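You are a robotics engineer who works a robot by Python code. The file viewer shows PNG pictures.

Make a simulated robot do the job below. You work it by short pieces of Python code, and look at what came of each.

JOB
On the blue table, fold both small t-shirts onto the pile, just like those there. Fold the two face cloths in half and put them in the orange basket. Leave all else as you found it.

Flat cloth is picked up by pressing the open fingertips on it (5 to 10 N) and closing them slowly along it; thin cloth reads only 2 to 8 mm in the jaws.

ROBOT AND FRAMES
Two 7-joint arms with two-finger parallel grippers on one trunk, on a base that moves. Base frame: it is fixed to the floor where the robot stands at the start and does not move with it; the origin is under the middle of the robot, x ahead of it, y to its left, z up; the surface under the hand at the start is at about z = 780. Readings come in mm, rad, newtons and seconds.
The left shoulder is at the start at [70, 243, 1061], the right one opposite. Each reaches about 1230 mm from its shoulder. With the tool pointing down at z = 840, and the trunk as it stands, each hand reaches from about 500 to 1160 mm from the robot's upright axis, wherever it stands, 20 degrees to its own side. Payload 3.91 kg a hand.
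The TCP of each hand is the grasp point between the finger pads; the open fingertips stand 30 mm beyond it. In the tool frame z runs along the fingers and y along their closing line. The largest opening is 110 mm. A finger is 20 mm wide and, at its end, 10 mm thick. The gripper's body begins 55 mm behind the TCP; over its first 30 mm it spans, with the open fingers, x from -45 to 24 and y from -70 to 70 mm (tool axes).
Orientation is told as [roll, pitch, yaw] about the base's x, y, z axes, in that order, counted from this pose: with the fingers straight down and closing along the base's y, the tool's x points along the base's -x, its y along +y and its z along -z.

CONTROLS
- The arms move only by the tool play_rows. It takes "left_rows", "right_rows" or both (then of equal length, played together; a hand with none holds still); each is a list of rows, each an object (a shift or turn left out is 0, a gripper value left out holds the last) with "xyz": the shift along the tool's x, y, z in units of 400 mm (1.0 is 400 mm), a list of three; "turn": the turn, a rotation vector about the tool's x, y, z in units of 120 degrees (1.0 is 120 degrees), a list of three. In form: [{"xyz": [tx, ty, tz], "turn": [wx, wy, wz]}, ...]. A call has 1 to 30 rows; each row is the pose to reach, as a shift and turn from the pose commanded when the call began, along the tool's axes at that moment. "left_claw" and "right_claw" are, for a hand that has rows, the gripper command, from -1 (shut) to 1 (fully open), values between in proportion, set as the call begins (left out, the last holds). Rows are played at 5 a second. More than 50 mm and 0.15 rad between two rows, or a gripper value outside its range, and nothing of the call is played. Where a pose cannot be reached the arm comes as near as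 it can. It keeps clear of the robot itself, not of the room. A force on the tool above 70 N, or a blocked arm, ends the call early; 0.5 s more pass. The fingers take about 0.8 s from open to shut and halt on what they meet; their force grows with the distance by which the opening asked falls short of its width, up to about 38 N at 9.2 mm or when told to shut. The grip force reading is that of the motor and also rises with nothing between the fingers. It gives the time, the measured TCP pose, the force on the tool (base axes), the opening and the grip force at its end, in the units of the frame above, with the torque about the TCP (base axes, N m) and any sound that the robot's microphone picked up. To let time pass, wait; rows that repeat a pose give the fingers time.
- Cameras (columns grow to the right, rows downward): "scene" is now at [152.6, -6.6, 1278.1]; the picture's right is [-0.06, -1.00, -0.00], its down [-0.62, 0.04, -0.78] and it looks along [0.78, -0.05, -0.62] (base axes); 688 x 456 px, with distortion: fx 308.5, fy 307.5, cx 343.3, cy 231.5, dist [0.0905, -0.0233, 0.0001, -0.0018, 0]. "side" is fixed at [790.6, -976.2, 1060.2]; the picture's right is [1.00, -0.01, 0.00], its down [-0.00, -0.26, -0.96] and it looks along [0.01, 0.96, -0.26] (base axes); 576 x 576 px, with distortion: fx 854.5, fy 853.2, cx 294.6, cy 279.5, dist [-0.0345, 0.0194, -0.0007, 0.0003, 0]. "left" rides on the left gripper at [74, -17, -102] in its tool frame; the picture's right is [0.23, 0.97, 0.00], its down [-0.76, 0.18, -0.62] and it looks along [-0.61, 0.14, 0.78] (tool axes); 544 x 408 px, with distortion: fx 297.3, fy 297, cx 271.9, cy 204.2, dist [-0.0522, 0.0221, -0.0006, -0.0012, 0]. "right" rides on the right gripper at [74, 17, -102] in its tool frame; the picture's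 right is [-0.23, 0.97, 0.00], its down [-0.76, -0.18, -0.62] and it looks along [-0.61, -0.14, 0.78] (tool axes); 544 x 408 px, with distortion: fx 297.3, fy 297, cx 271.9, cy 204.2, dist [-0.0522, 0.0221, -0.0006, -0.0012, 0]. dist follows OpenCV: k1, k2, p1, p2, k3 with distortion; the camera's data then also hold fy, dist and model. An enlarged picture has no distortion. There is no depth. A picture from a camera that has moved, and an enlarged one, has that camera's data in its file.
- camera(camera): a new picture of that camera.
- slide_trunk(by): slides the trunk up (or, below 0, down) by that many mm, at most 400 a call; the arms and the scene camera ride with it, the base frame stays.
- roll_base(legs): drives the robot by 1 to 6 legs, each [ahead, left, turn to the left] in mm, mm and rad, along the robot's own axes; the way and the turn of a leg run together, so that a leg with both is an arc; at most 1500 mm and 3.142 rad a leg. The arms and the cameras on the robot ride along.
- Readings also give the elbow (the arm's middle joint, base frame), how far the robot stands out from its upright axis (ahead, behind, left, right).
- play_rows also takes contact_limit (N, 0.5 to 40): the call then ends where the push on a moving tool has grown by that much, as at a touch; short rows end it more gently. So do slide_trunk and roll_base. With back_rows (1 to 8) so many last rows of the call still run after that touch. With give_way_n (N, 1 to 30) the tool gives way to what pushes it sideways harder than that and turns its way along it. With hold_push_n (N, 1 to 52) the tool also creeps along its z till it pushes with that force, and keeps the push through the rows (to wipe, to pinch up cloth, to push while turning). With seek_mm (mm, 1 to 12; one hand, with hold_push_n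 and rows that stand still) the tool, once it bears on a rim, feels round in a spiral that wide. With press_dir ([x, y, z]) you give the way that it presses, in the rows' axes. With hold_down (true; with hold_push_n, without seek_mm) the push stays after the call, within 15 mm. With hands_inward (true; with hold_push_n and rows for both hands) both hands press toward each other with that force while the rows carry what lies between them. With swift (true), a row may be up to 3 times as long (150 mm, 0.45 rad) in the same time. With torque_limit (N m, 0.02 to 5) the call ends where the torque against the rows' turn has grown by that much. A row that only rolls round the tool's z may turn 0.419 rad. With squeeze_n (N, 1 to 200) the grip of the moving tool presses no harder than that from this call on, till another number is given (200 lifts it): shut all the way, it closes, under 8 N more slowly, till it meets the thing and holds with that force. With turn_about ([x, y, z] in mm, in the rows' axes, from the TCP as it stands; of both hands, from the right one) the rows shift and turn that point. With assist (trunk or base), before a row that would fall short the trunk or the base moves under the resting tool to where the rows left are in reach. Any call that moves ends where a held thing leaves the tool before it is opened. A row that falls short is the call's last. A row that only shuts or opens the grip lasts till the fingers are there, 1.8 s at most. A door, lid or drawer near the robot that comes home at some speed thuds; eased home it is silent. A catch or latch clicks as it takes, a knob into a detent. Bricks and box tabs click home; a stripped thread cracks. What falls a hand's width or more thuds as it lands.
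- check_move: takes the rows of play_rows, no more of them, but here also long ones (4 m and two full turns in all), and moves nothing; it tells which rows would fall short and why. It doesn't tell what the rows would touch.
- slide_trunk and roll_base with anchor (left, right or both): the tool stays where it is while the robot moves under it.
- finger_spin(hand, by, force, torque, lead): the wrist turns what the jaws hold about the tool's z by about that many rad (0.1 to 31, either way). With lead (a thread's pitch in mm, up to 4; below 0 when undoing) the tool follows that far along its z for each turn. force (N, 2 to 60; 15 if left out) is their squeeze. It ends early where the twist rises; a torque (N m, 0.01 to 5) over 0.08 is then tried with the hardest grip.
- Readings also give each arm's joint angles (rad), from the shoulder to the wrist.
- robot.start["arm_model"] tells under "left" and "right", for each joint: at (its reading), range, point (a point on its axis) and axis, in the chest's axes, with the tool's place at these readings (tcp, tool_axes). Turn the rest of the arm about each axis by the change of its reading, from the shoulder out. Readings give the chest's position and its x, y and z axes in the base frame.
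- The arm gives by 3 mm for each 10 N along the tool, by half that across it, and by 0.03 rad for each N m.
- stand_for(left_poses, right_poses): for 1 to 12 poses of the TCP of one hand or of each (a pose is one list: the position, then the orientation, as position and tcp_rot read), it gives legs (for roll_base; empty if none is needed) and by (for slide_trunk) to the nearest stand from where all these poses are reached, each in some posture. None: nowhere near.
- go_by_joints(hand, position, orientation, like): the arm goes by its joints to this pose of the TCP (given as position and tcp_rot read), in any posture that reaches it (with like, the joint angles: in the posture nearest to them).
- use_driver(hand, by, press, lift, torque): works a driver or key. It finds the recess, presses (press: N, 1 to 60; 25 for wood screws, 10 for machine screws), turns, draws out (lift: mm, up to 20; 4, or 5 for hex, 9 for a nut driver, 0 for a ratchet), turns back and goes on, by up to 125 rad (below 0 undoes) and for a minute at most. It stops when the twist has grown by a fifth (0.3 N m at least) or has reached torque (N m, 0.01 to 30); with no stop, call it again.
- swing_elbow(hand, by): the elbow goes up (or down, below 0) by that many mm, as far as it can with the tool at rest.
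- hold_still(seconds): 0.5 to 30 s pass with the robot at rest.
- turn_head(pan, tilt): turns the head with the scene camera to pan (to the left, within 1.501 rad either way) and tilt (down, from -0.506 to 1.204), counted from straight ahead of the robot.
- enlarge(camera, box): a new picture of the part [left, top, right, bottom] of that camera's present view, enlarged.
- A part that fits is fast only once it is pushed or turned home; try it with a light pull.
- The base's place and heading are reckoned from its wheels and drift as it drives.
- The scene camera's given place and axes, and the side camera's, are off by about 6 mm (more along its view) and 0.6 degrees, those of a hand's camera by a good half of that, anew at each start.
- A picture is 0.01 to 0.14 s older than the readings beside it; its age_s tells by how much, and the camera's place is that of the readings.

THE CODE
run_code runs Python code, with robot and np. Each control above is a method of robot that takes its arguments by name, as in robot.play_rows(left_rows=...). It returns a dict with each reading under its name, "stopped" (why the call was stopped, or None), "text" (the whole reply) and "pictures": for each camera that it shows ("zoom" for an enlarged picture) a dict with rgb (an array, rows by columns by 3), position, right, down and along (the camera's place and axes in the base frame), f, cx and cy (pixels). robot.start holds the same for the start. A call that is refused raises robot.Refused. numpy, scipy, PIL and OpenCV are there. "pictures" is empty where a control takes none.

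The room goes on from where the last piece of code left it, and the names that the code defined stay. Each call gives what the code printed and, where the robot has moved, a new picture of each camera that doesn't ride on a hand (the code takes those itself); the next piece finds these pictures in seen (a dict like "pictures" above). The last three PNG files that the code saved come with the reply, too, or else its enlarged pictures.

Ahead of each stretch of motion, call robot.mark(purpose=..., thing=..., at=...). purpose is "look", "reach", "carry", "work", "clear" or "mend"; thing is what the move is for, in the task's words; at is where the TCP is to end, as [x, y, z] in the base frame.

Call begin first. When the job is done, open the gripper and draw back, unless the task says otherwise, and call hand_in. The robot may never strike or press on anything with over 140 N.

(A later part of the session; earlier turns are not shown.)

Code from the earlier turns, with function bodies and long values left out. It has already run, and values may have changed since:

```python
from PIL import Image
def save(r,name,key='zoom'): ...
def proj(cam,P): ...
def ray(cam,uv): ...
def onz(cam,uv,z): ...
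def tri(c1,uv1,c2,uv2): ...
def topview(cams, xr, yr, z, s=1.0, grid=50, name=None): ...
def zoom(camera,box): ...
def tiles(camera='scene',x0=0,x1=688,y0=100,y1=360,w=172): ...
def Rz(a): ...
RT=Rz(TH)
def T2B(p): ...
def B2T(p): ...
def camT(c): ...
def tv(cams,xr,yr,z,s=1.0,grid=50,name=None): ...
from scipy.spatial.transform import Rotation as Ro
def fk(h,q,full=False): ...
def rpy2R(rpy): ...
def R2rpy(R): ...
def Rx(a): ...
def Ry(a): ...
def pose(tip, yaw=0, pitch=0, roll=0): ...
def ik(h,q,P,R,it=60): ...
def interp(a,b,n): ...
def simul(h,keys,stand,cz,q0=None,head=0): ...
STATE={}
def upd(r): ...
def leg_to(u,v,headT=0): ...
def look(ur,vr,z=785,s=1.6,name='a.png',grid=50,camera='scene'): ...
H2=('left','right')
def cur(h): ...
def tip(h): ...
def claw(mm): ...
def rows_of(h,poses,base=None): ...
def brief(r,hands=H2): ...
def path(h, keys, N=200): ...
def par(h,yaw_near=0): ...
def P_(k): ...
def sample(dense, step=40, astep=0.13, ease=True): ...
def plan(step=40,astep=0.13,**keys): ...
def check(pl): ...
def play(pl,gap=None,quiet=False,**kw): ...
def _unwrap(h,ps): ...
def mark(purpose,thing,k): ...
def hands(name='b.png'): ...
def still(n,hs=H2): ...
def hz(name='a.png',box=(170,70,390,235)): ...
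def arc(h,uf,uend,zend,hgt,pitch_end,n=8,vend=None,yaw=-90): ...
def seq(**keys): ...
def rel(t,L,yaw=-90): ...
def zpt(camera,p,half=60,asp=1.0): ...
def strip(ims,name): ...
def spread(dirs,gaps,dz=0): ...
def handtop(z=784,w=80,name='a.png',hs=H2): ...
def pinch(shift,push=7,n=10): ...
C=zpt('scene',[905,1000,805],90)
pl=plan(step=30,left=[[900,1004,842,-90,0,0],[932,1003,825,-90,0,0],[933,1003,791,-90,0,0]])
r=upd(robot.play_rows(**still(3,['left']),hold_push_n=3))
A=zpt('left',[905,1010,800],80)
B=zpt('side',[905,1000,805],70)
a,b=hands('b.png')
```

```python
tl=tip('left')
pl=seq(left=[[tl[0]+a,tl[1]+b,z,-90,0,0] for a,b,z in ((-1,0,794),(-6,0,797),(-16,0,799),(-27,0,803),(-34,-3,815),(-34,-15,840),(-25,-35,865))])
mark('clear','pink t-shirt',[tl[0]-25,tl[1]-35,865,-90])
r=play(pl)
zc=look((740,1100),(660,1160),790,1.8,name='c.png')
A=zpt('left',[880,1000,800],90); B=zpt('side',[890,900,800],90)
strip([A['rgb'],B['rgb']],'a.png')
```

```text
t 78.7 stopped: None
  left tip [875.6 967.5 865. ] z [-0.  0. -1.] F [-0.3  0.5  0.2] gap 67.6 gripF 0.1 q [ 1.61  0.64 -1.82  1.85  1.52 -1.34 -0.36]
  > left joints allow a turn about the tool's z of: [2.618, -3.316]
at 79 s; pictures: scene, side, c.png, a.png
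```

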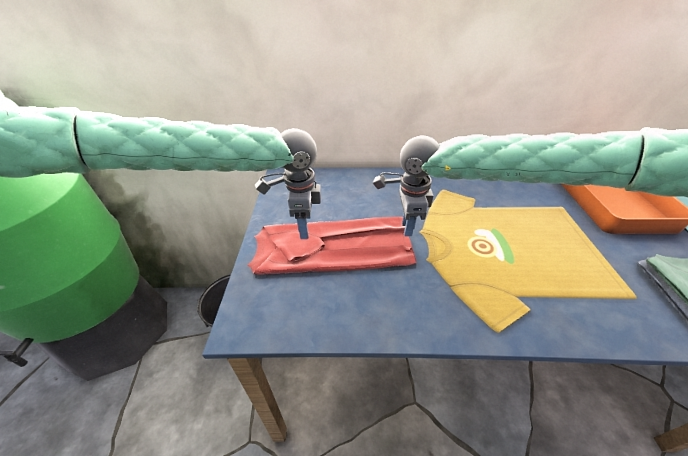

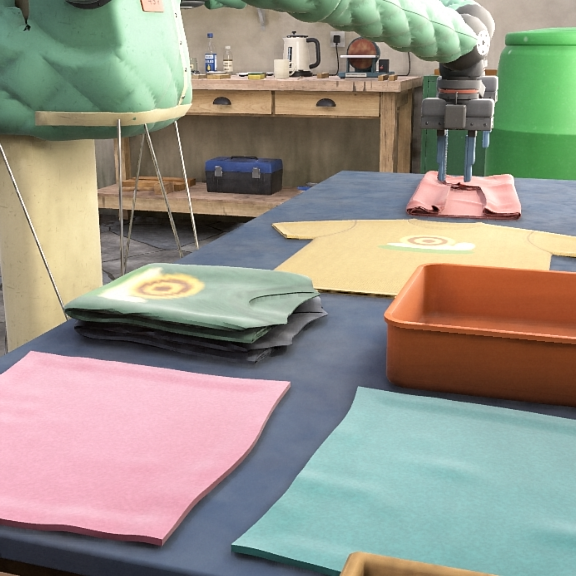

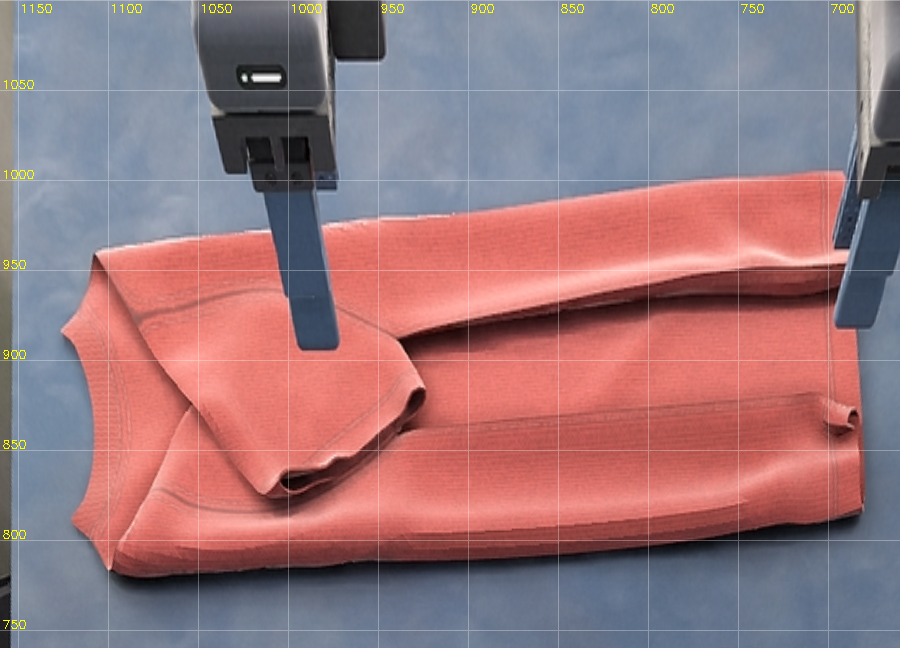

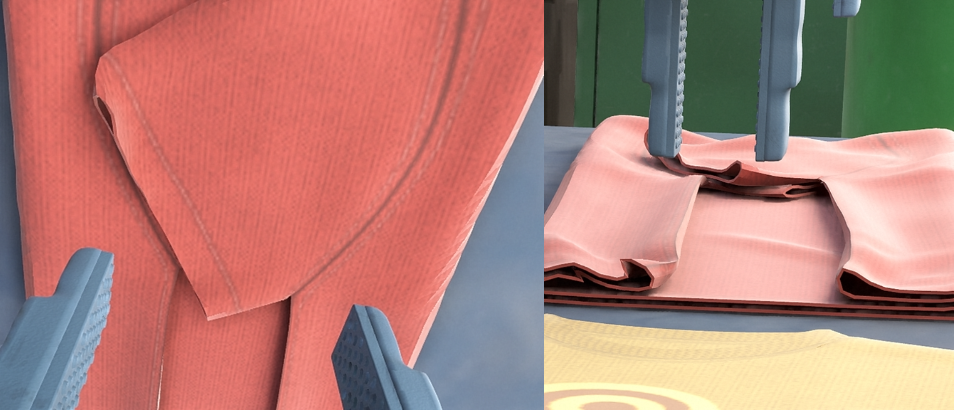

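```python
def key(tipp,yaw=0,lean=0,tilt=0,skew=0):
    # lean about the closing axis (local v), then tilt about local u, then skew about z
    M=Rz(np.radians(skew))@Rx(np.radians(tilt))@Ry(np.radians(lean))@Rz(np.radians(yaw))
    a=Ro.from_matrix(M).as_euler('zxy',degrees=True); y=a[0]+360*round((yaw+skew-a[0])/360)
    return [tipp[0],tipp[1],tipp[2],y,a[2],a[1]]
def chk(**keys):
    kw={h+'_rows':rows_of(h,[P_(k) for k in K]) for h,K in keys.items()}
    try: return robot.check_move(**kw)['text']
    except robot.Refused as e: return 'REFUSED '+str(e)
SK=4.3
def loc(o,a,b,z,sk=None):
    p=Rz(np.radians(SK if sk is None else sk))@[a,b,0]; return [o[0]+p[0],o[1]+p[1],z]
O=(904,686)
for ry,lean,half in [(-180,0,62),(-180,6,62),(-180,10,62),(-180,14,62),(0,0,62),(0,5,62),(0,10,62)]:
    Lk=[[960,900,880,-140,0,0]]+[key(loc(O,half,b,z),-180,lean,t,SK) for b,z,t in [(32,850,0),(32,786,0),(90,880,-8),(210,915,-20),(320,880,-32),(372,820,-40)]]
    Rk=[[850,690,860,(-90+ry)/2,0,0]]+[key(loc(O,-half,b,z),ry,-lean,t,SK) for b,z,t in [(32,850,0),(32,786,0),(90,880,-8),(210,915,-20),(320,880,-32),(372,820,-40)]]
    print(ry,lean,half,chk(left=Lk,right=Rk),'\n')
```

```text
-180 0 62 every row is in reach 

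-180 6 62 every row is in reach 

-180 10 62 every row is in reach 

-180 14 62 every row is in reach 

0 0 62 every row is in reach 

0 5 62 every row is in reach 

0 10 62 every row is in reach
at 79 s; pictures: scene, side
```

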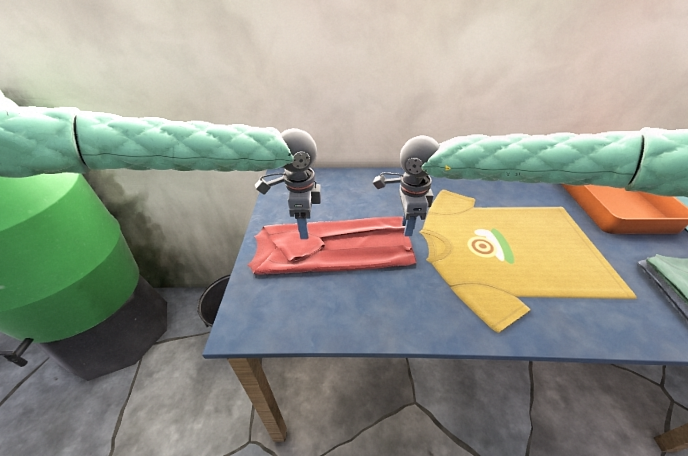

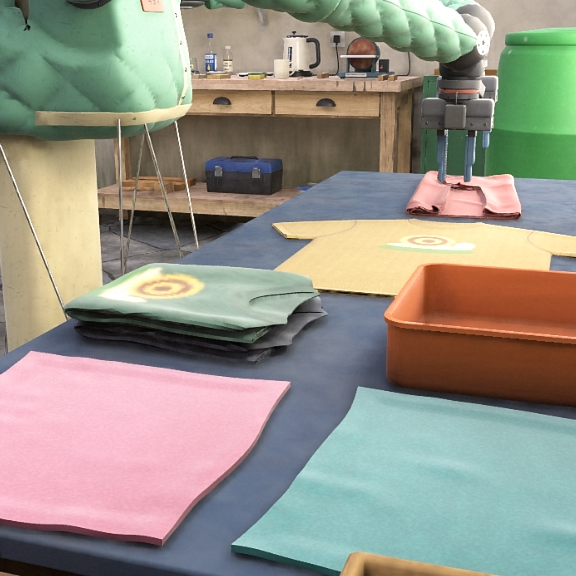

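```python
print(chk(left=[[900,800,860,-90,0,0]],right=[[900,790,860,-90,0,0]]))
def stand_now():
    x,y,h=STATE['robot x, y, heading']; C=B2T(STATE['chest position']); A=RT.T@np.array(STATE['chest axes']).T
    return C,A
def boxpts(lo,hi,n=(4,6,4)):
    g=np.meshgrid(*[np.linspace(a,b,k) for a,b,k in zip(lo,hi,n)]); return np.stack([x.ravel() for x in g],1)
def body(h,q,C,A,gap=40):
    P,R,pts,axs=fk(h,q,True); P=A@P+C; R=A@R; pts=pts@A.T+C
    s=-1 if h=='left' else 1; S=[]
    for p in boxpts([-40,-65,-120],[20,65,-60],(4,8,4)): S.append((*(P+R@p),6,0))
    for z in np.linspace(-170,-120,4): S.append((*(P+R@[0,0,z]),42,1))
    S.append((*(P+R@[78,17*s,-108]),25,2)); S.append((*(P+R@[50,10*s,-130]),15,2))
    for z in np.linspace(-55,25,6):
        for sg in (-1,1): S.append((*(P+R@[0,sg*(gap/2+6),z]),11,3))
    S.append((*pts[5],54,4))
    for t in np.linspace(0,1,12): S.append((*(pts[3]+(pts[5]-pts[3])*t),68-22*t,5))
    for t in np.linspace(0,1,8): S.append((*(pts[1]+(pts[3]-pts[1])*t),70,6))
    return np.array(S)
NM=['body','neck','camera','finger','wrist','forearm','upper']
def clearance(pl,q0=None,stand=None,every=1,verbose=True,gap=40):
    C,A=stand_now() if stand is None else stand
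    q={h:np.array(STATE[h+'_joint angles'] if q0 is None else q0[h]) for h in H2}
    n=len(next(iter(pl.values()))); out=[]
    for i in range(n):
        er=0
        for h in pl:
            P,R=pl[h][i]; q[h],e1,e2=ik(h,q[h],A.T@(P-C),A.T@R,25); er=max(er,e1,e2*100)
        a,b=body('left',q['left'],C,A,gap),body('right',q['right'],C,A,gap)
        D=np.linalg.norm(a[:,None,:3]-b[None,:,:3],axis=2)-a[:,None,3]-b[None,:,3]
        j,k=np.unravel_index(D.argmin(),D.shape); ab=np.vstack([a,b]); ab=ab[ab[:,4]!=3]
        out.append((i,round(D.min()),NM[int(a[j,4])],NM[int(b[k,4])],round(er),round((ab[:,2]-ab[:,3]).min())))
    if verbose:
        w=min(out,key=lambda o:o[1]); print('  closest',w[:4],'end',out[-1][:4],'max ik err',max(o[4] for o in out),'lowest body z',min(o[5] for o in out),{h:q[h].round(2) for h in pl})
    return out,q
for ry,lean,half in [(-180,6,62),(-180,10,62),(-180,14,62),(0,0,62),(0,5,62),(0,10,62)]:
    Lk=[[960,900,880,-140,0,0]]+[key(loc(O,half,b,z),-180,lean,t,SK) for b,z,t in [(32,850,0),(32,786,0),(90,880,-8),(210,915,-20),(320,880,-32),(372,820,-40)]]
    Rk=[[850,690,860,(-90+ry)/2,0,0]]+[key(loc(O,-half,b,z),ry,-lean,t,SK) for b,z,t in [(32,850,0),(32,786,0),(90,880,-8),(210,915,-20),(320,880,-32),(372,820,-40)]]
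    print(ry,lean); clearance(plan(left=Lk,right=Rk))
```

```text
left hand would fall short: row 1 (row 1: the arm would meet the other arm; short by 54.0 mm and 0.0 rad; another posture of the arm reaches the last pose; with assist the robot looks for a place from which the rows are in reach)
right hand would fall short: row 1 (row 1: the arm would meet the other arm; short by 34.0 mm and 0.0 rad; another posture of the arm reaches the last pose; with assist the robot looks for a place from which the rows are in reach)
-180 6
  closest (11, 1, 'body', 'camera') end (26, 6, 'body', 'camera') max ik err 0 lowest body z 838 {'left': array([ 1.13,  0.86, -1.34,  1.6 ,  1.91, -1.1 , -2.58]), 'right': array([ 1.63, -0.16, -2.06,  1.44, -1.6 ,  1.77,  1.46])}
-180 10
  closest (10, 16, 'body', 'camera') end (26, 24, 'forearm', 'wrist') max ik err 0 lowest body z 835 {'left': array([ 1.12,  0.84, -1.32,  1.55,  1.95, -1.18, -2.61]), 'right': array([ 1.63, -0.16, -2.06,  1.48, -1.67,  1.77,  1.48])}
-180 14
  closest (10, 26, 'body', 'camera') end (26, 36, 'forearm', 'wrist') max ik err 0 lowest body z 832 {'left': array([ 1.12,  0.81, -1.3 ,  1.51,  1.98, -1.26, -2.64]), 'right': array([ 1.63, -0.15, -2.06,  1.51, -1.73,  1.76,  1.5 ])}
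0 0
  closest (27, -18, 'forearm', 'wrist') end (27, -18, 'forearm', 'wrist') max ik err 0 lowest body z 841 {'left': array([ 1.15,  0.9 , -1.37,  1.66,  1.85, -0.98, -2.52]), 'right': array([ 1.63, -0.17, -2.07,  1.38, -1.5 ,  1.78, -1.71])}
0 5
  closest (27, 3, 'forearm', 'wrist') end (27, 3, 'forearm', 'wrist') max ik err 0 lowest body z 840 {'left': array([ 1.13,  0.87, -1.34,  1.61,  1.9 , -1.08, -2.57]), 'right': array([ 1.64, -0.16, -2.07,  1.43, -1.58,  1.76, -1.68])}
0 10
  closest (27, 24, 'forearm', 'wrist') end (27, 24, 'forearm', 'wrist') max ik err 0 lowest body z 838 {'left': array([ 1.12,  0.84, -1.32,  1.55,  1.95, -1.18, -2.61]), 'right': array([ 1.64, -0.16, -2.07,  1.48, -1.66,  1.76, -1.66])}
at 79 s; pictures: scene, side
```

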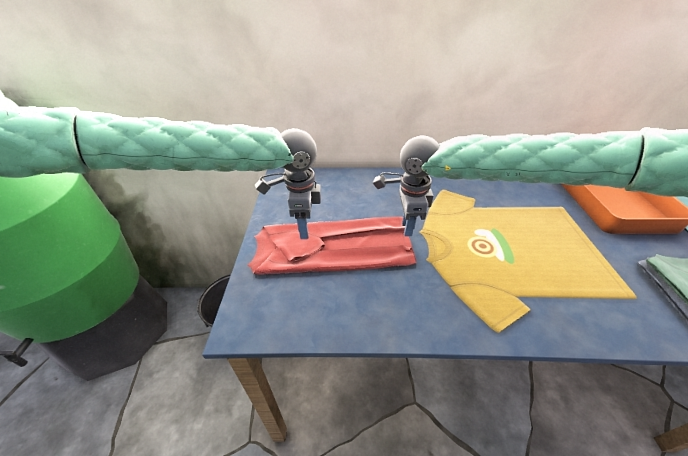

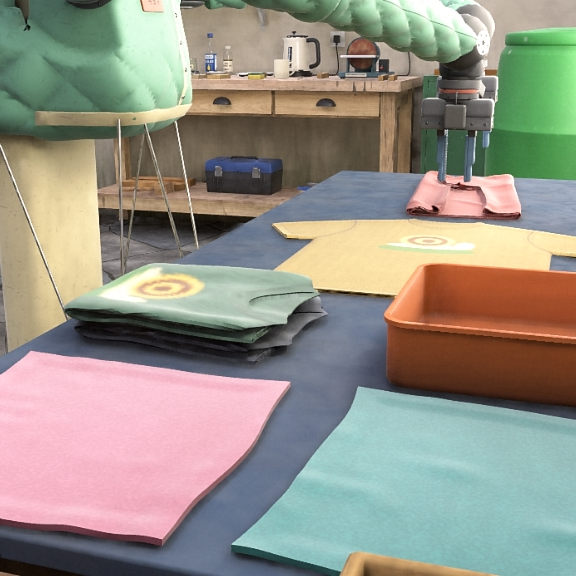

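```python
def gapq(h): return STATE[h+'_finger_gap']
LEAN=11
pl=plan(left=[[950,850,870,-135,6,0],key(loc(O,60,40,845),-180,LEAN,0,SK),key(loc(O,60,33,825),-180,LEAN,0,SK)],
        right=[[845,705,850,-140,-7,0],key(loc(O,-62,33,835),-180,-LEAN,0,SK),key(loc(O,-62,33,825),-180,-LEAN,0,SK)])
out,q=clearance(pl); check(pl)
if min(o[1] for o in out)>10:
    mark('reach','pink t-shirt, hem of the strip',key(loc(O,60,33,786),-180,LEAN,0,SK))
    r=play(pl,gap=42)
    handtop(792,70); hands('b.png')
```

```text
closest (11, 25, 'body', 'camera') end (13, 29, 'body', 'camera') max ik err 0 lowest body z 900 {'left': array([ 1.45,  0.12, -1.7 ,  1.2 ,  1.69, -1.47, -2.  ]), 'right': array([ 1.4 ,  0.82, -1.68,  2.02, -1.96,  1.34,  1.19])}
14 rows; check: every row is in reach
t 82.0 stopped: None
  left tip [960.4 723.5 825.5] z [-0.19 -0.01 -0.98] F [-0.3  0.   0.4] gap 41.6 gripF 0.1 q [ 1.48  0.14 -1.72  1.25  1.7  -1.45 -1.97]
  right tip [839.4 714.1 826.1] z [ 0.19  0.02 -0.98] F [0.1 0.  0. ] gap 42.1 gripF 0.0 q [ 1.43  0.82 -1.7   2.04 -1.96  1.33  1.21]
  > left joints allow a turn about the tool's z of: [0.873, -5.061]
  > right joints allow a turn about the tool's z of: [1.92, -4.363]
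at 82 s; pictures: scene, side, a.png, b.png
```

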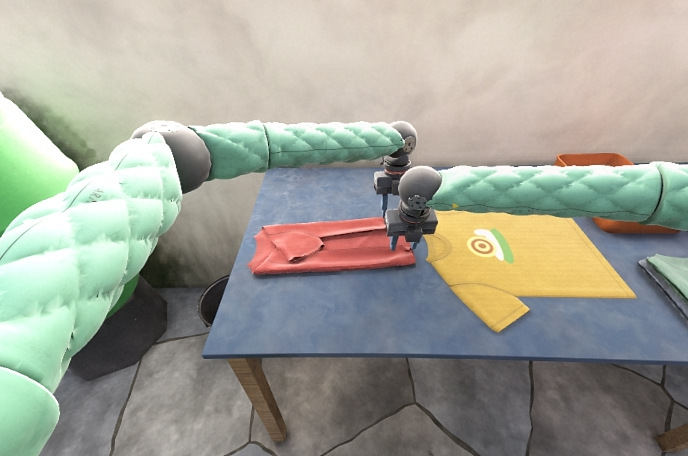

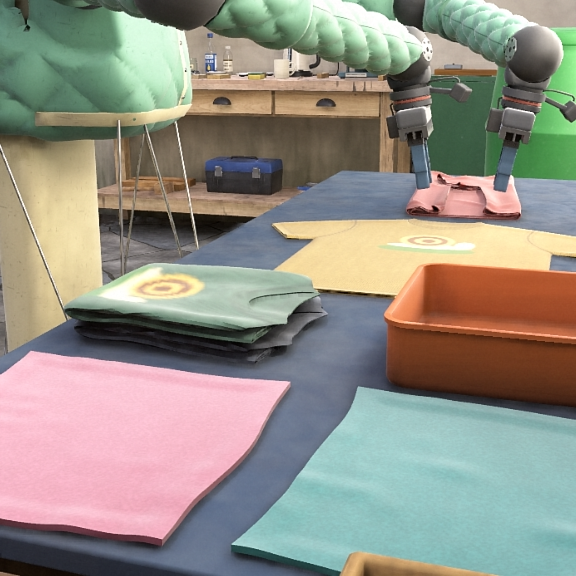

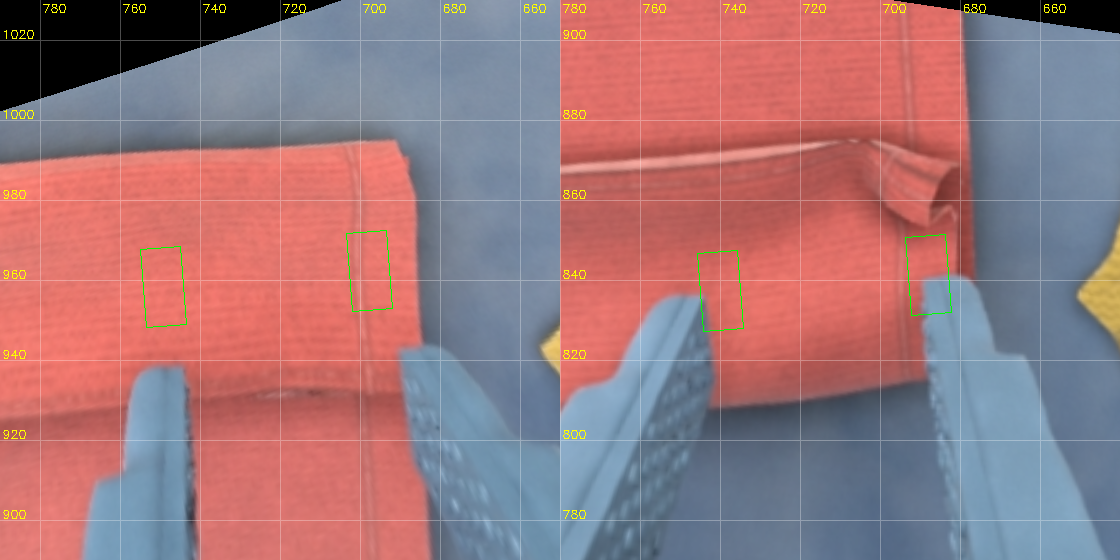

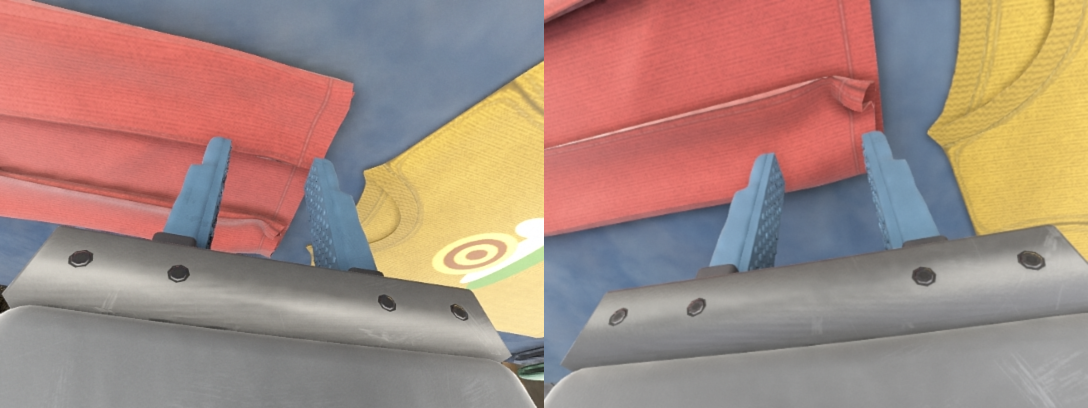

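```python
ax=Rz(np.radians(SK))[:2,1]
pl=plan(step=16,left=[key(loc(O,59,32,794),-180,LEAN,0,SK)],right=[key(loc(O,-62,35,794),-180,-LEAN,0,SK)])
mark('work','pink t-shirt, pinch the hem',key(loc(O,59,49,786),-180,LEAN,0,SK))
r=play(pl,quiet=True)
r=upd(robot.play_rows(**still(5),hold_push_n=8)); brief(r)
r=pinch({'left':ax*17,'right':ax*17},push=8)
hz('b.png',(140,40,420,250))
Image.fromarray(zoom('side',[400,140,540,230])['rgb']).save('a.png')
```

```text
t 85.1 stopped: None
  left tip [958.7 722.7 785.7] z [-0.19 -0.01 -0.98] F [ 1.6 -1.   7.6] gap 41.6 gripF 0.0 q [ 1.44  0.13 -1.74  1.22  1.68 -1.42 -2.  ]
  right tip [840.5 717.1 786.9] z [ 0.19  0.02 -0.98] F [-1.2  0.8  6.2] gap 42.1 gripF 0.0 q [ 1.38  0.8  -1.72  2.01 -2.01  1.3   1.22]
  > left joints allow a turn about the tool's z of: [0.873, -5.061]
  > right joints allow a turn about the tool's z of: [1.92, -4.363]
mid 87.6 [13.0, 12.7]
t 88.6 stopped: None
  left tip [958.  739.4 785.9] z [-0.19 -0.02 -0.98] F [-1.4 -1.3  6.2] gap 5.2 gripF 36.4 q [ 1.44  0.16 -1.74  1.25  1.67 -1.42 -2.  ]
  right tip [840.1 733.9 786.6] z [ 0.19  0.02 -0.98] F [0.7 1.3 7.1] gap 6.0 gripF 33.7 q [ 1.37  0.77 -1.71  2.   -2.02  1.31  1.24]
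  > left joints allow a turn about the tool's z of: [0.873, -5.061]
  > right joints allow a turn about the tool's z of: [1.92, -4.363]
at 89 s; pictures: scene, side, b.png, a.png
```

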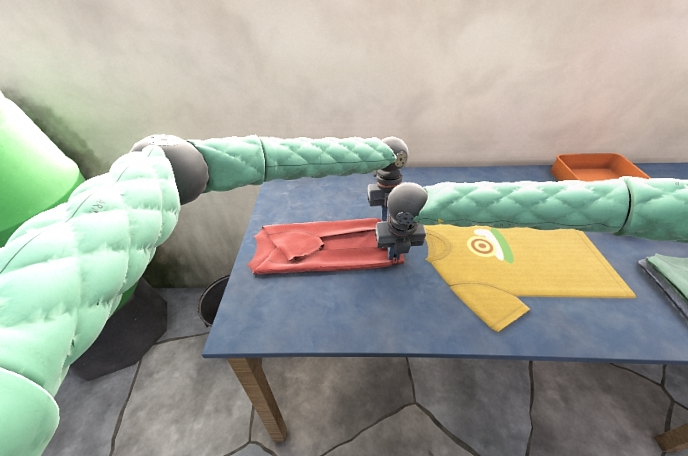

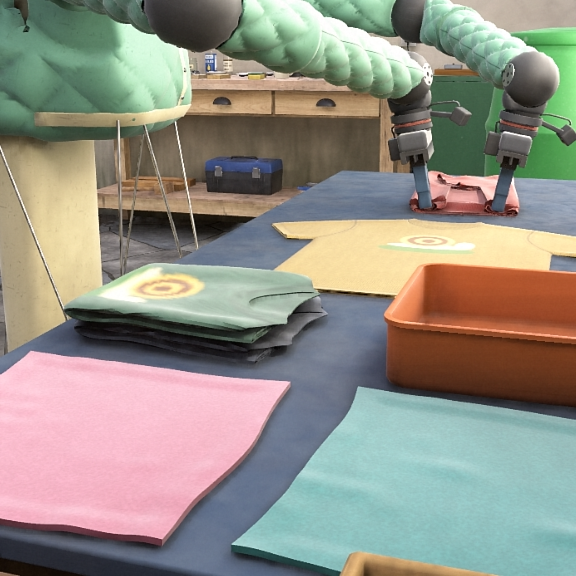

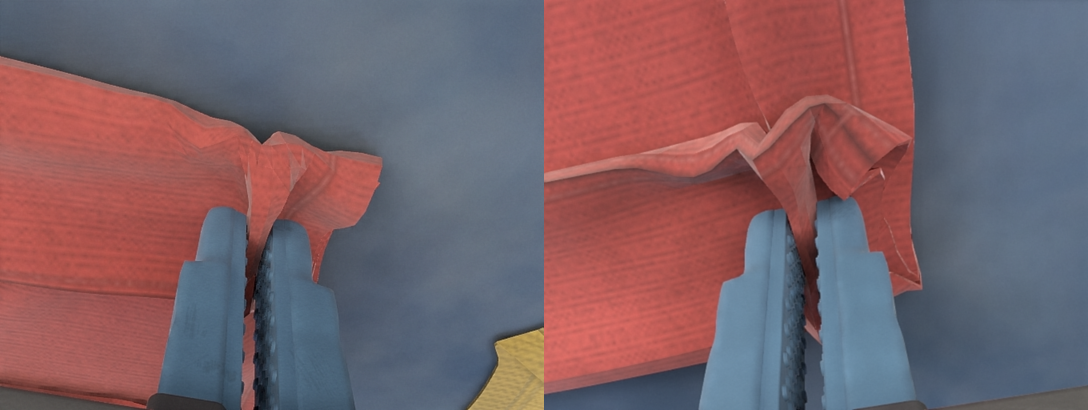

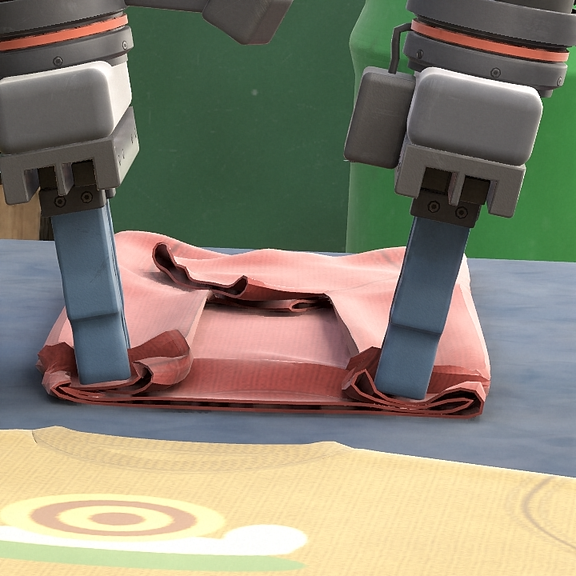

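```python
def arcL(a,b0,b1,z0,z1,hgt,tilt,lean0,lean1,n=10,o=None,sk=None):
    o=O if o is None else o; sk=SK if sk is None else sk; ks=[]
    for i in range(1,n+1):
        t=i/n; an=np.pi*t; f=(1-np.cos(an))/2
        ks.append(key(loc(o,a,b0+(b1-b0)*f,z0+(z1-z0)*t+hgt*np.sin(an),sk),-180,lean0+(lean1-lean0)*t,tilt*np.clip((t-.1)/.9,0,1),sk))
    return ks
def toloc(p,o=None,sk=None):
    o=O if o is None else o; sk=SK if sk is None else sk
    return (Rz(-np.radians(sk))@(np.array(p)-[o[0],o[1],0])).round(1)
print(toloc(tip('left')),toloc(tip('right')))
Lk=arcL(58,49,371,786,820,128,-42,11,15); Rk=arcL(-60,52,368,787,820,126,-42,-11,-15)
pl=plan(step=26,astep=0.08,left=Lk,right=Rk)
out,q=clearance(pl,gap=6); check(pl)
```

```text
[ 57.8  49.2 785.9] [-60.2  52.6 786.6]
  closest (0, 25, 'body', 'camera') end (19, 36, 'forearm', 'wrist') max ik err 0 lowest body z 827 {'left': array([ 1.09,  0.81, -1.26,  1.5 ,  2.  , -1.28, -2.66]), 'right': array([ 1.67, -0.18, -2.11,  1.5 , -1.71,  1.75,  1.5 ])}
20 rows; check: every row is in reach
at 89 s; pictures: scene, side
```

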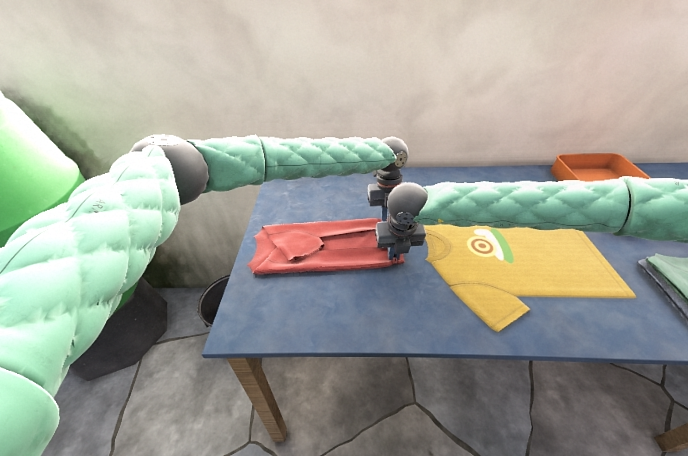

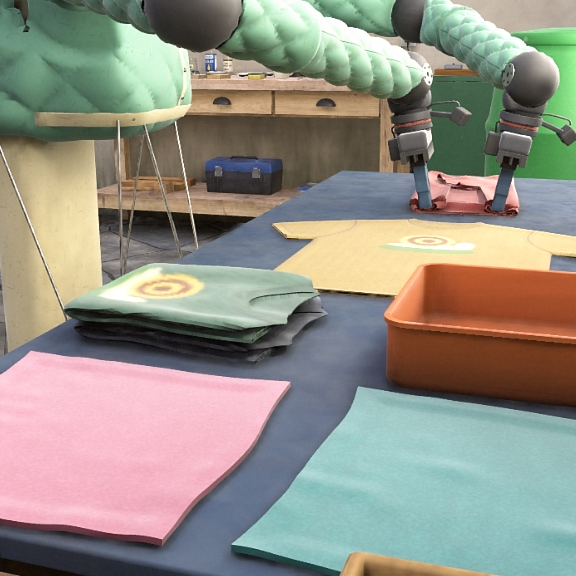

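```python
mark('work','pink t-shirt, fold the hem up to the neck',Lk[-1])
r=play(pl)
hands('a.png')
zc=look((740,1100),(780,1200),800,1.8,name='c.png')
strip([zc['rgb'],zoom('side',[400,130,540,230])['rgb']],'b.png')
```

```text
t 93.6 stopped: None
  left tip [ 934.3 1060.   818.2] z [-0.22 -0.66 -0.72] F [-0.1 -0.4 -0.1] gap 4.7 gripF 33.4 q [ 1.18  0.83 -1.4   1.53  2.07 -1.22 -2.67]
  right tip [ 817.2 1048.4  815.3] z [ 0.3  -0.63 -0.72] F [0.4 0.3 0.3] gap 5.7 gripF 32.1 q [ 1.62 -0.14 -2.05  1.53 -1.77  1.81  1.51]
  > left joints allow a turn about the tool's z of: [0.349, -6.109]
  > right joints allow a turn about the tool's z of: [1.571, -4.363]
at 94 s; pictures: scene, side, a.png, c.png, b.png
```

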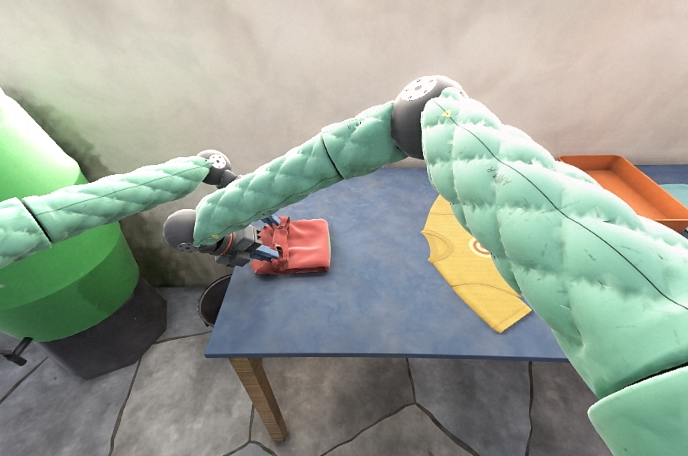

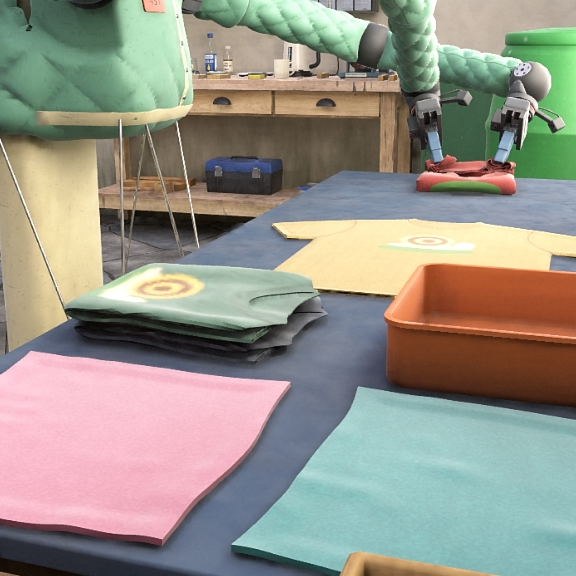

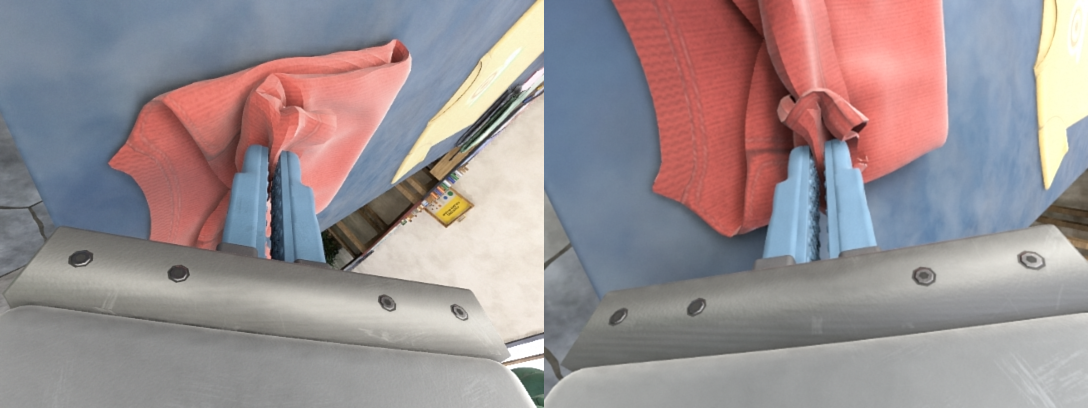

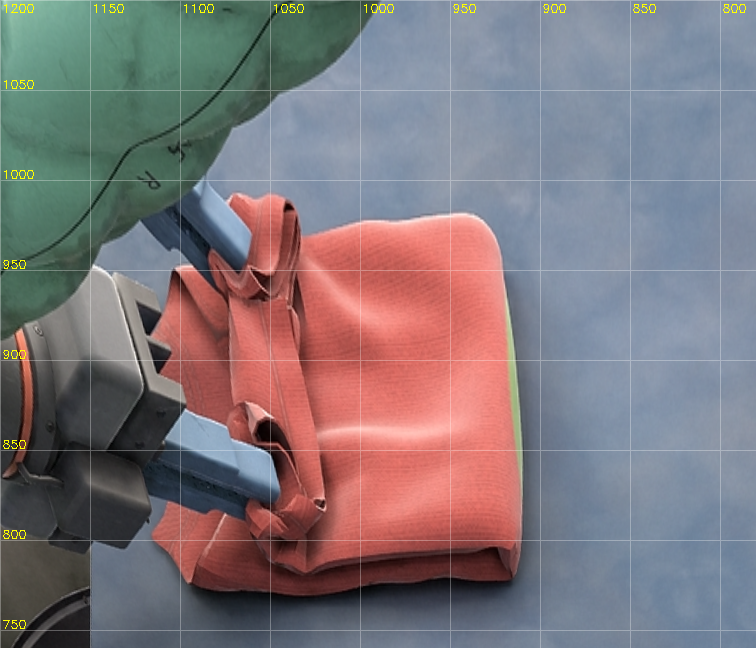

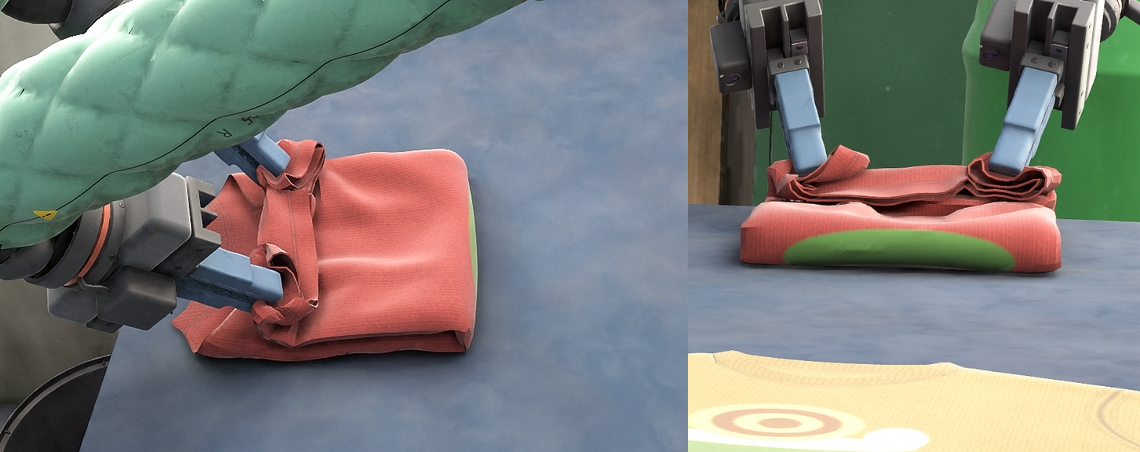

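```python
KK=[(370,822,-42),(367,826,-39),(363,825,-32),(360,822,-24),(358,819,-16),(357,816,-8),(359,812,-1),(372,811,0),(390,811,0),(408,810,0),(426,810,0),(440,814,0),(446,830,0),(440,852,0),(420,872,0),(385,882,0),(345,885,0)]
Lk=[key(loc(O,58,b,z),-180,15,t,SK) for b,z,t in KK]; Rk=[key(loc(O,-60,b-3,z),-180,-15,t,SK) for b,z,t in KK]
pl=seq(left=Lk,right=Rk); out,q=clearance(pl,gap=46); check(pl)
mark('clear','pink t-shirt',Lk[-1])
r=play(pl,gap=46)
hands('a.png')
zc=look((740,1100),(780,1200),800,1.8,name='c.png')
strip([zc['rgb'],zoom('side',[400,130,540,230])['rgb']],'b.png')
```

```text
closest (0, 42, 'forearm', 'wrist') end (16, 45, 'body', 'camera') max ik err 0 lowest body z 829 {'left': array([ 1.5 ,  0.63, -1.65,  1.54,  1.73, -1.59, -2.16]), 'right': array([ 1.6 ,  0.26, -1.8 ,  1.86, -1.87,  1.34,  1.59])}
17 rows; check: every row is in reach
t 97.5 stopped: None
  left tip [ 935.8 1034.9  884.8] z [-0.26 -0.02 -0.97] F [ 0.3 -0.2  0.2] gap 46.0 gripF 0.1 q [ 1.51  0.65 -1.66  1.58  1.73 -1.58 -2.15]
  right tip [ 818.5 1021.9  885.7] z [ 0.26  0.02 -0.97] F [0.4 0.3 0.3] gap 45.5 gripF 0.0 q [ 1.6   0.26 -1.79  1.88 -1.89  1.36  1.61]
  > left joints allow a turn about the tool's z of: [0.698, -5.236]
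  > right joints allow a turn about the tool's z of: [1.745, -4.538]
at 97 s; pictures: scene, side, a.png, c.png, b.png
```

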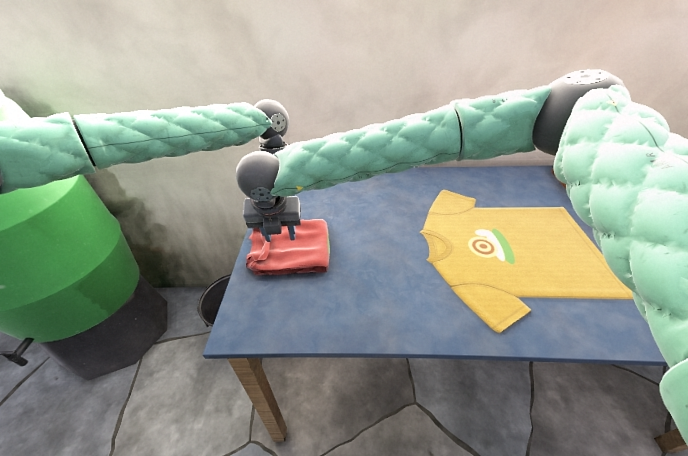

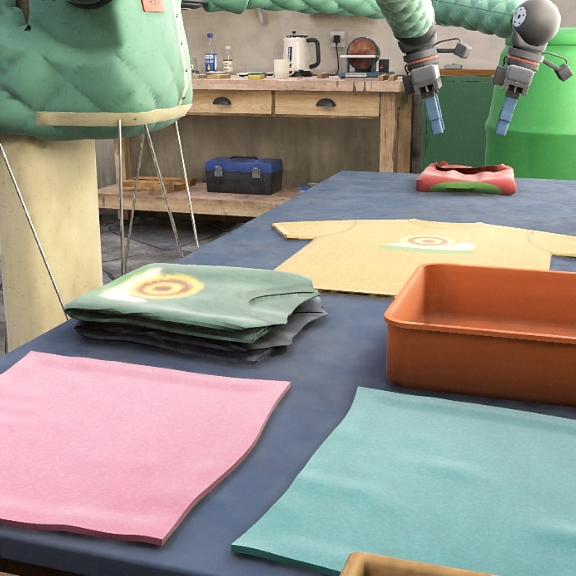

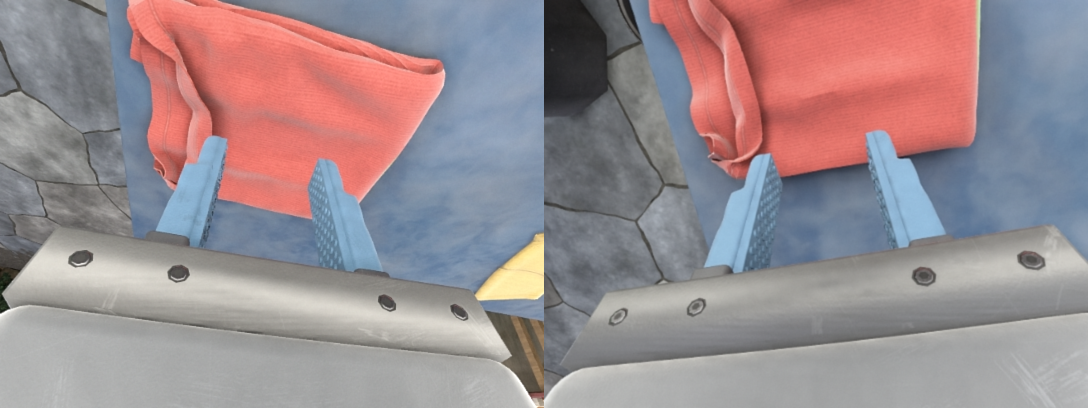

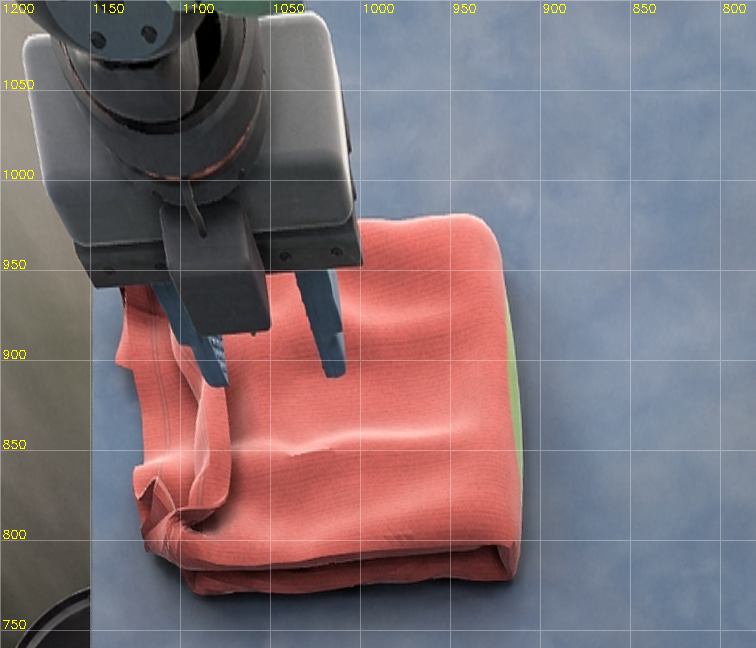

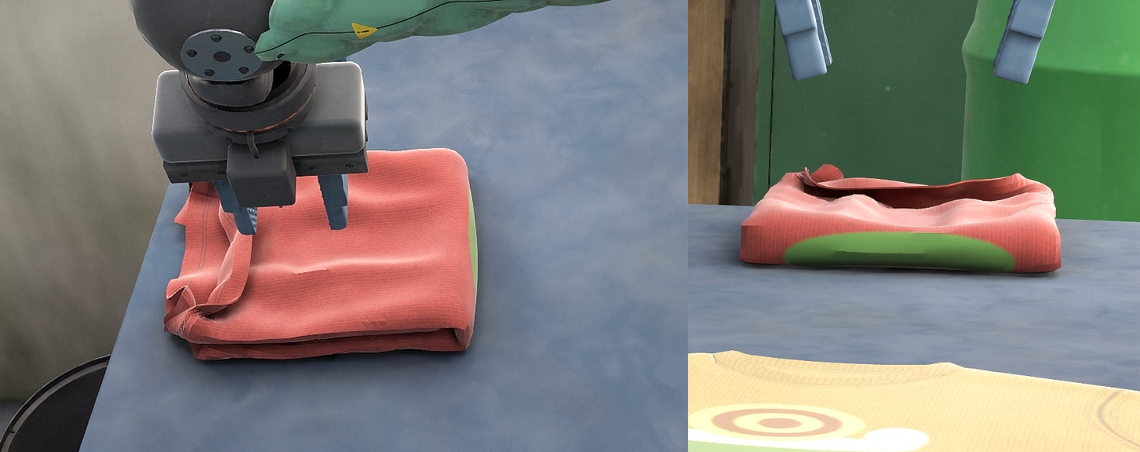

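```python
O2=(880,913); SK2=3.5
def k2(a,b,z,t=8,lean=12): return key(loc(O2,a,b,z,SK2),-180,lean*np.sign(a),t,SK2)
pl=plan(left=[k2(56,45,868,5,14),k2(56,8,832)],right=[k2(-56,45,868,5,14),k2(-56,8,832)])
out,q=clearance(pl,gap=56); check(pl)
mark('reach','pink t-shirt, folded edge',k2(56,8,790))
r=play(pl,gap=56)
handtop(795,70); hands('b.png')
Image.fromarray(zoom('side',[400,130,540,230])['rgb']).save('c.png')
```

```text
closest (4, 24, 'body', 'camera') end (4, 24, 'body', 'camera') max ik err 0 lowest body z 896 {'left': array([ 1.5 ,  0.42, -1.76,  1.47,  1.65, -1.56, -2.02]), 'right': array([ 1.5 ,  0.5 , -1.8 ,  1.95, -1.93,  1.19,  1.49])}
5 rows; check: every row is in reach
t 99.5 stopped: None
  left tip [935.8 924.2 831.5] z [-0.22  0.12 -0.97] F [-0.   0.4  0.1] gap 55.9 gripF 0.1 q [ 1.49  0.44 -1.73  1.5   1.63 -1.58 -2.  ]
  right tip [823.9 917.7 832.5] z [ 0.2   0.14 -0.97] F [-0.2  0.3  0.3] gap 55.6 gripF 0.0 q [ 1.53  0.49 -1.82  1.97 -1.92  1.19  1.51]
  > left joints allow a turn about the tool's z of: [0.873, -5.061]
  > right joints allow a turn about the tool's z of: [1.571, -4.538]
at 100 s; pictures: scene, side, a.png, b.png, c.png
```

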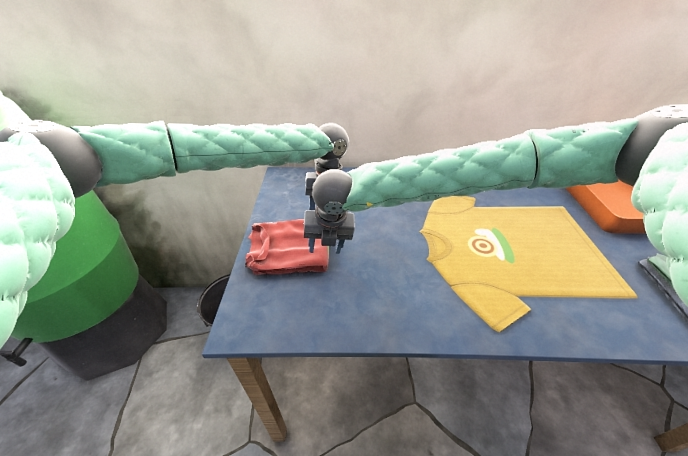

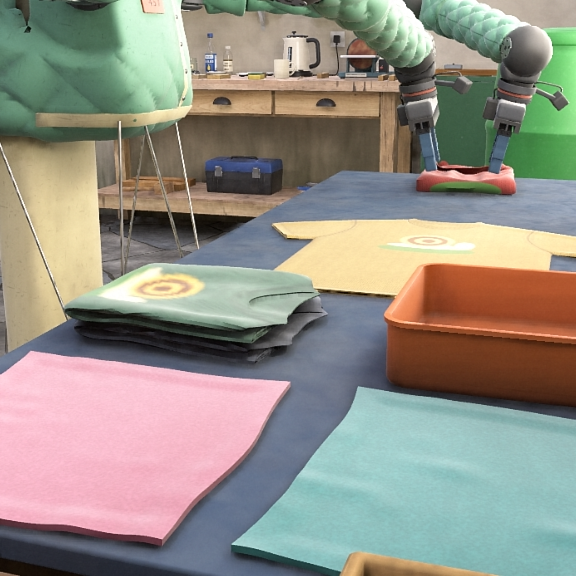

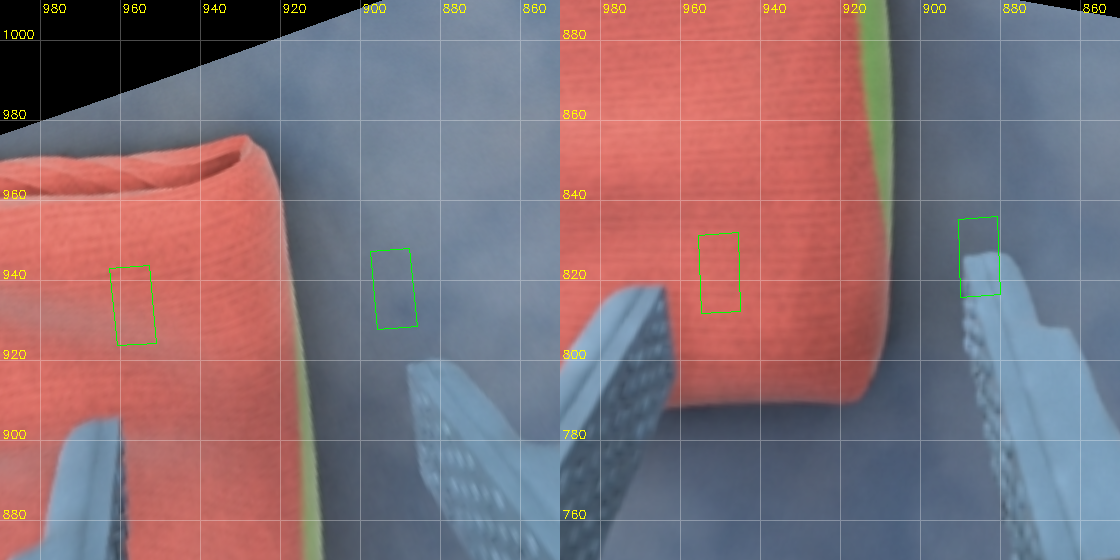

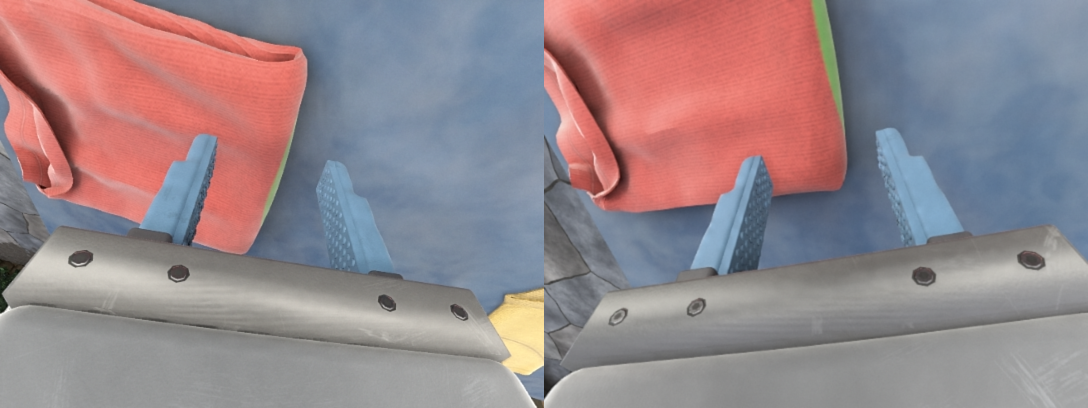

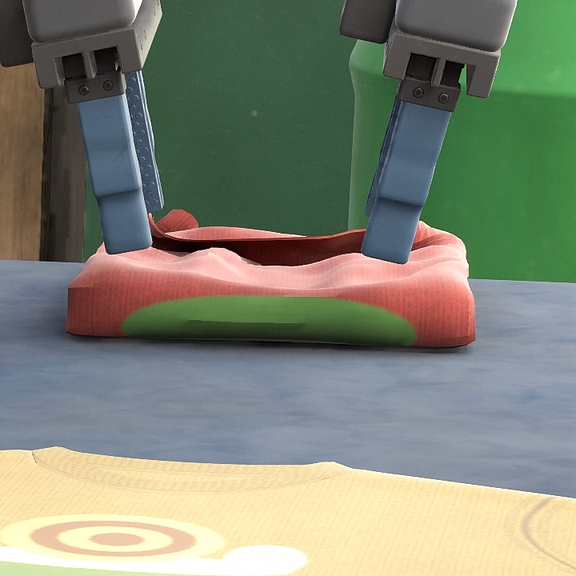

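```python
ax2=Rz(np.radians(SK2))[:2,1]
pl=plan(step=14,left=[k2(56,9,793,7)],right=[k2(-56,8,793,7)])
mark('work','pink t-shirt, grip the folded edge',k2(56,30,788,7))
r=play(pl)
r=upd(robot.play_rows(**still(4),hold_push_n=7)); brief(r)
hz('a.png',(140,40,420,250))
r=pinch({'left':ax2*21,'right':ax2*21},push=7,n=13)
hz('b.png',(140,40,420,250))
Image.fromarray(zoom('side',[400,130,540,230])['rgb']).save('c.png')
```

```text
t 100.7 stopped: None
  left tip [935.  926.3 792.9] z [-0.21  0.11 -0.97] F [-0.4 -0.2  0.1] gap 55.9 gripF 0.0 q [ 1.45  0.44 -1.74  1.49  1.6  -1.54 -2.01]
  right tip [823.9 918.  792.7] z [ 0.2   0.13 -0.97] F [0.1 0.  0.3] gap 55.6 gripF 0.0 q [ 1.49  0.48 -1.85  1.94 -1.98  1.16  1.53]
  > left joints allow a turn about the tool's z of: [0.873, -5.061]
  > right joints allow a turn about the tool's z of: [2.269, -4.712]
t 101.7 stopped: None
  left tip [933.9 926.7 786.4] z [-0.21  0.11 -0.97] F [ 0.6 -0.5  3.3] gap 55.9 gripF 0.0 q [ 1.44  0.44 -1.74  1.48  1.59 -1.53 -2.01]
  right tip [824.9 918.7 787.1] z [ 0.2   0.14 -0.97] F [-0.1  0.3  3.2] gap 55.6 gripF 0.1 q [ 1.48  0.48 -1.85  1.94 -1.99  1.16  1.52]
  > left joints allow a turn about the tool's z of: [0.873, -5.061]
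  > right joints allow a turn about the tool's z of: [2.269, -4.712]
mid 104.9 [14.8, 14.0]
t 106.2 stopped: None
  left tip [932.7 947.2 788.5] z [-0.21  0.11 -0.97] F [-1.5  0.7  8.4] gap 8.1 gripF 28.7 q [ 1.44  0.47 -1.73  1.5   1.59 -1.54 -2.03]
  right tip [824.5 940.2 788.6] z [ 0.21  0.14 -0.97] F [ 1.5 -0.2  6.8] gap 8.1 gripF 27.6 q [ 1.48  0.44 -1.84  1.92 -1.99  1.17  1.54]
  > left joints allow a turn about the tool's z of: [0.873, -5.061]
  > right joints allow a turn about the tool's z of: [2.269, -4.712]
at 106 s; pictures: scene, side, a.png, b.png, c.png
```

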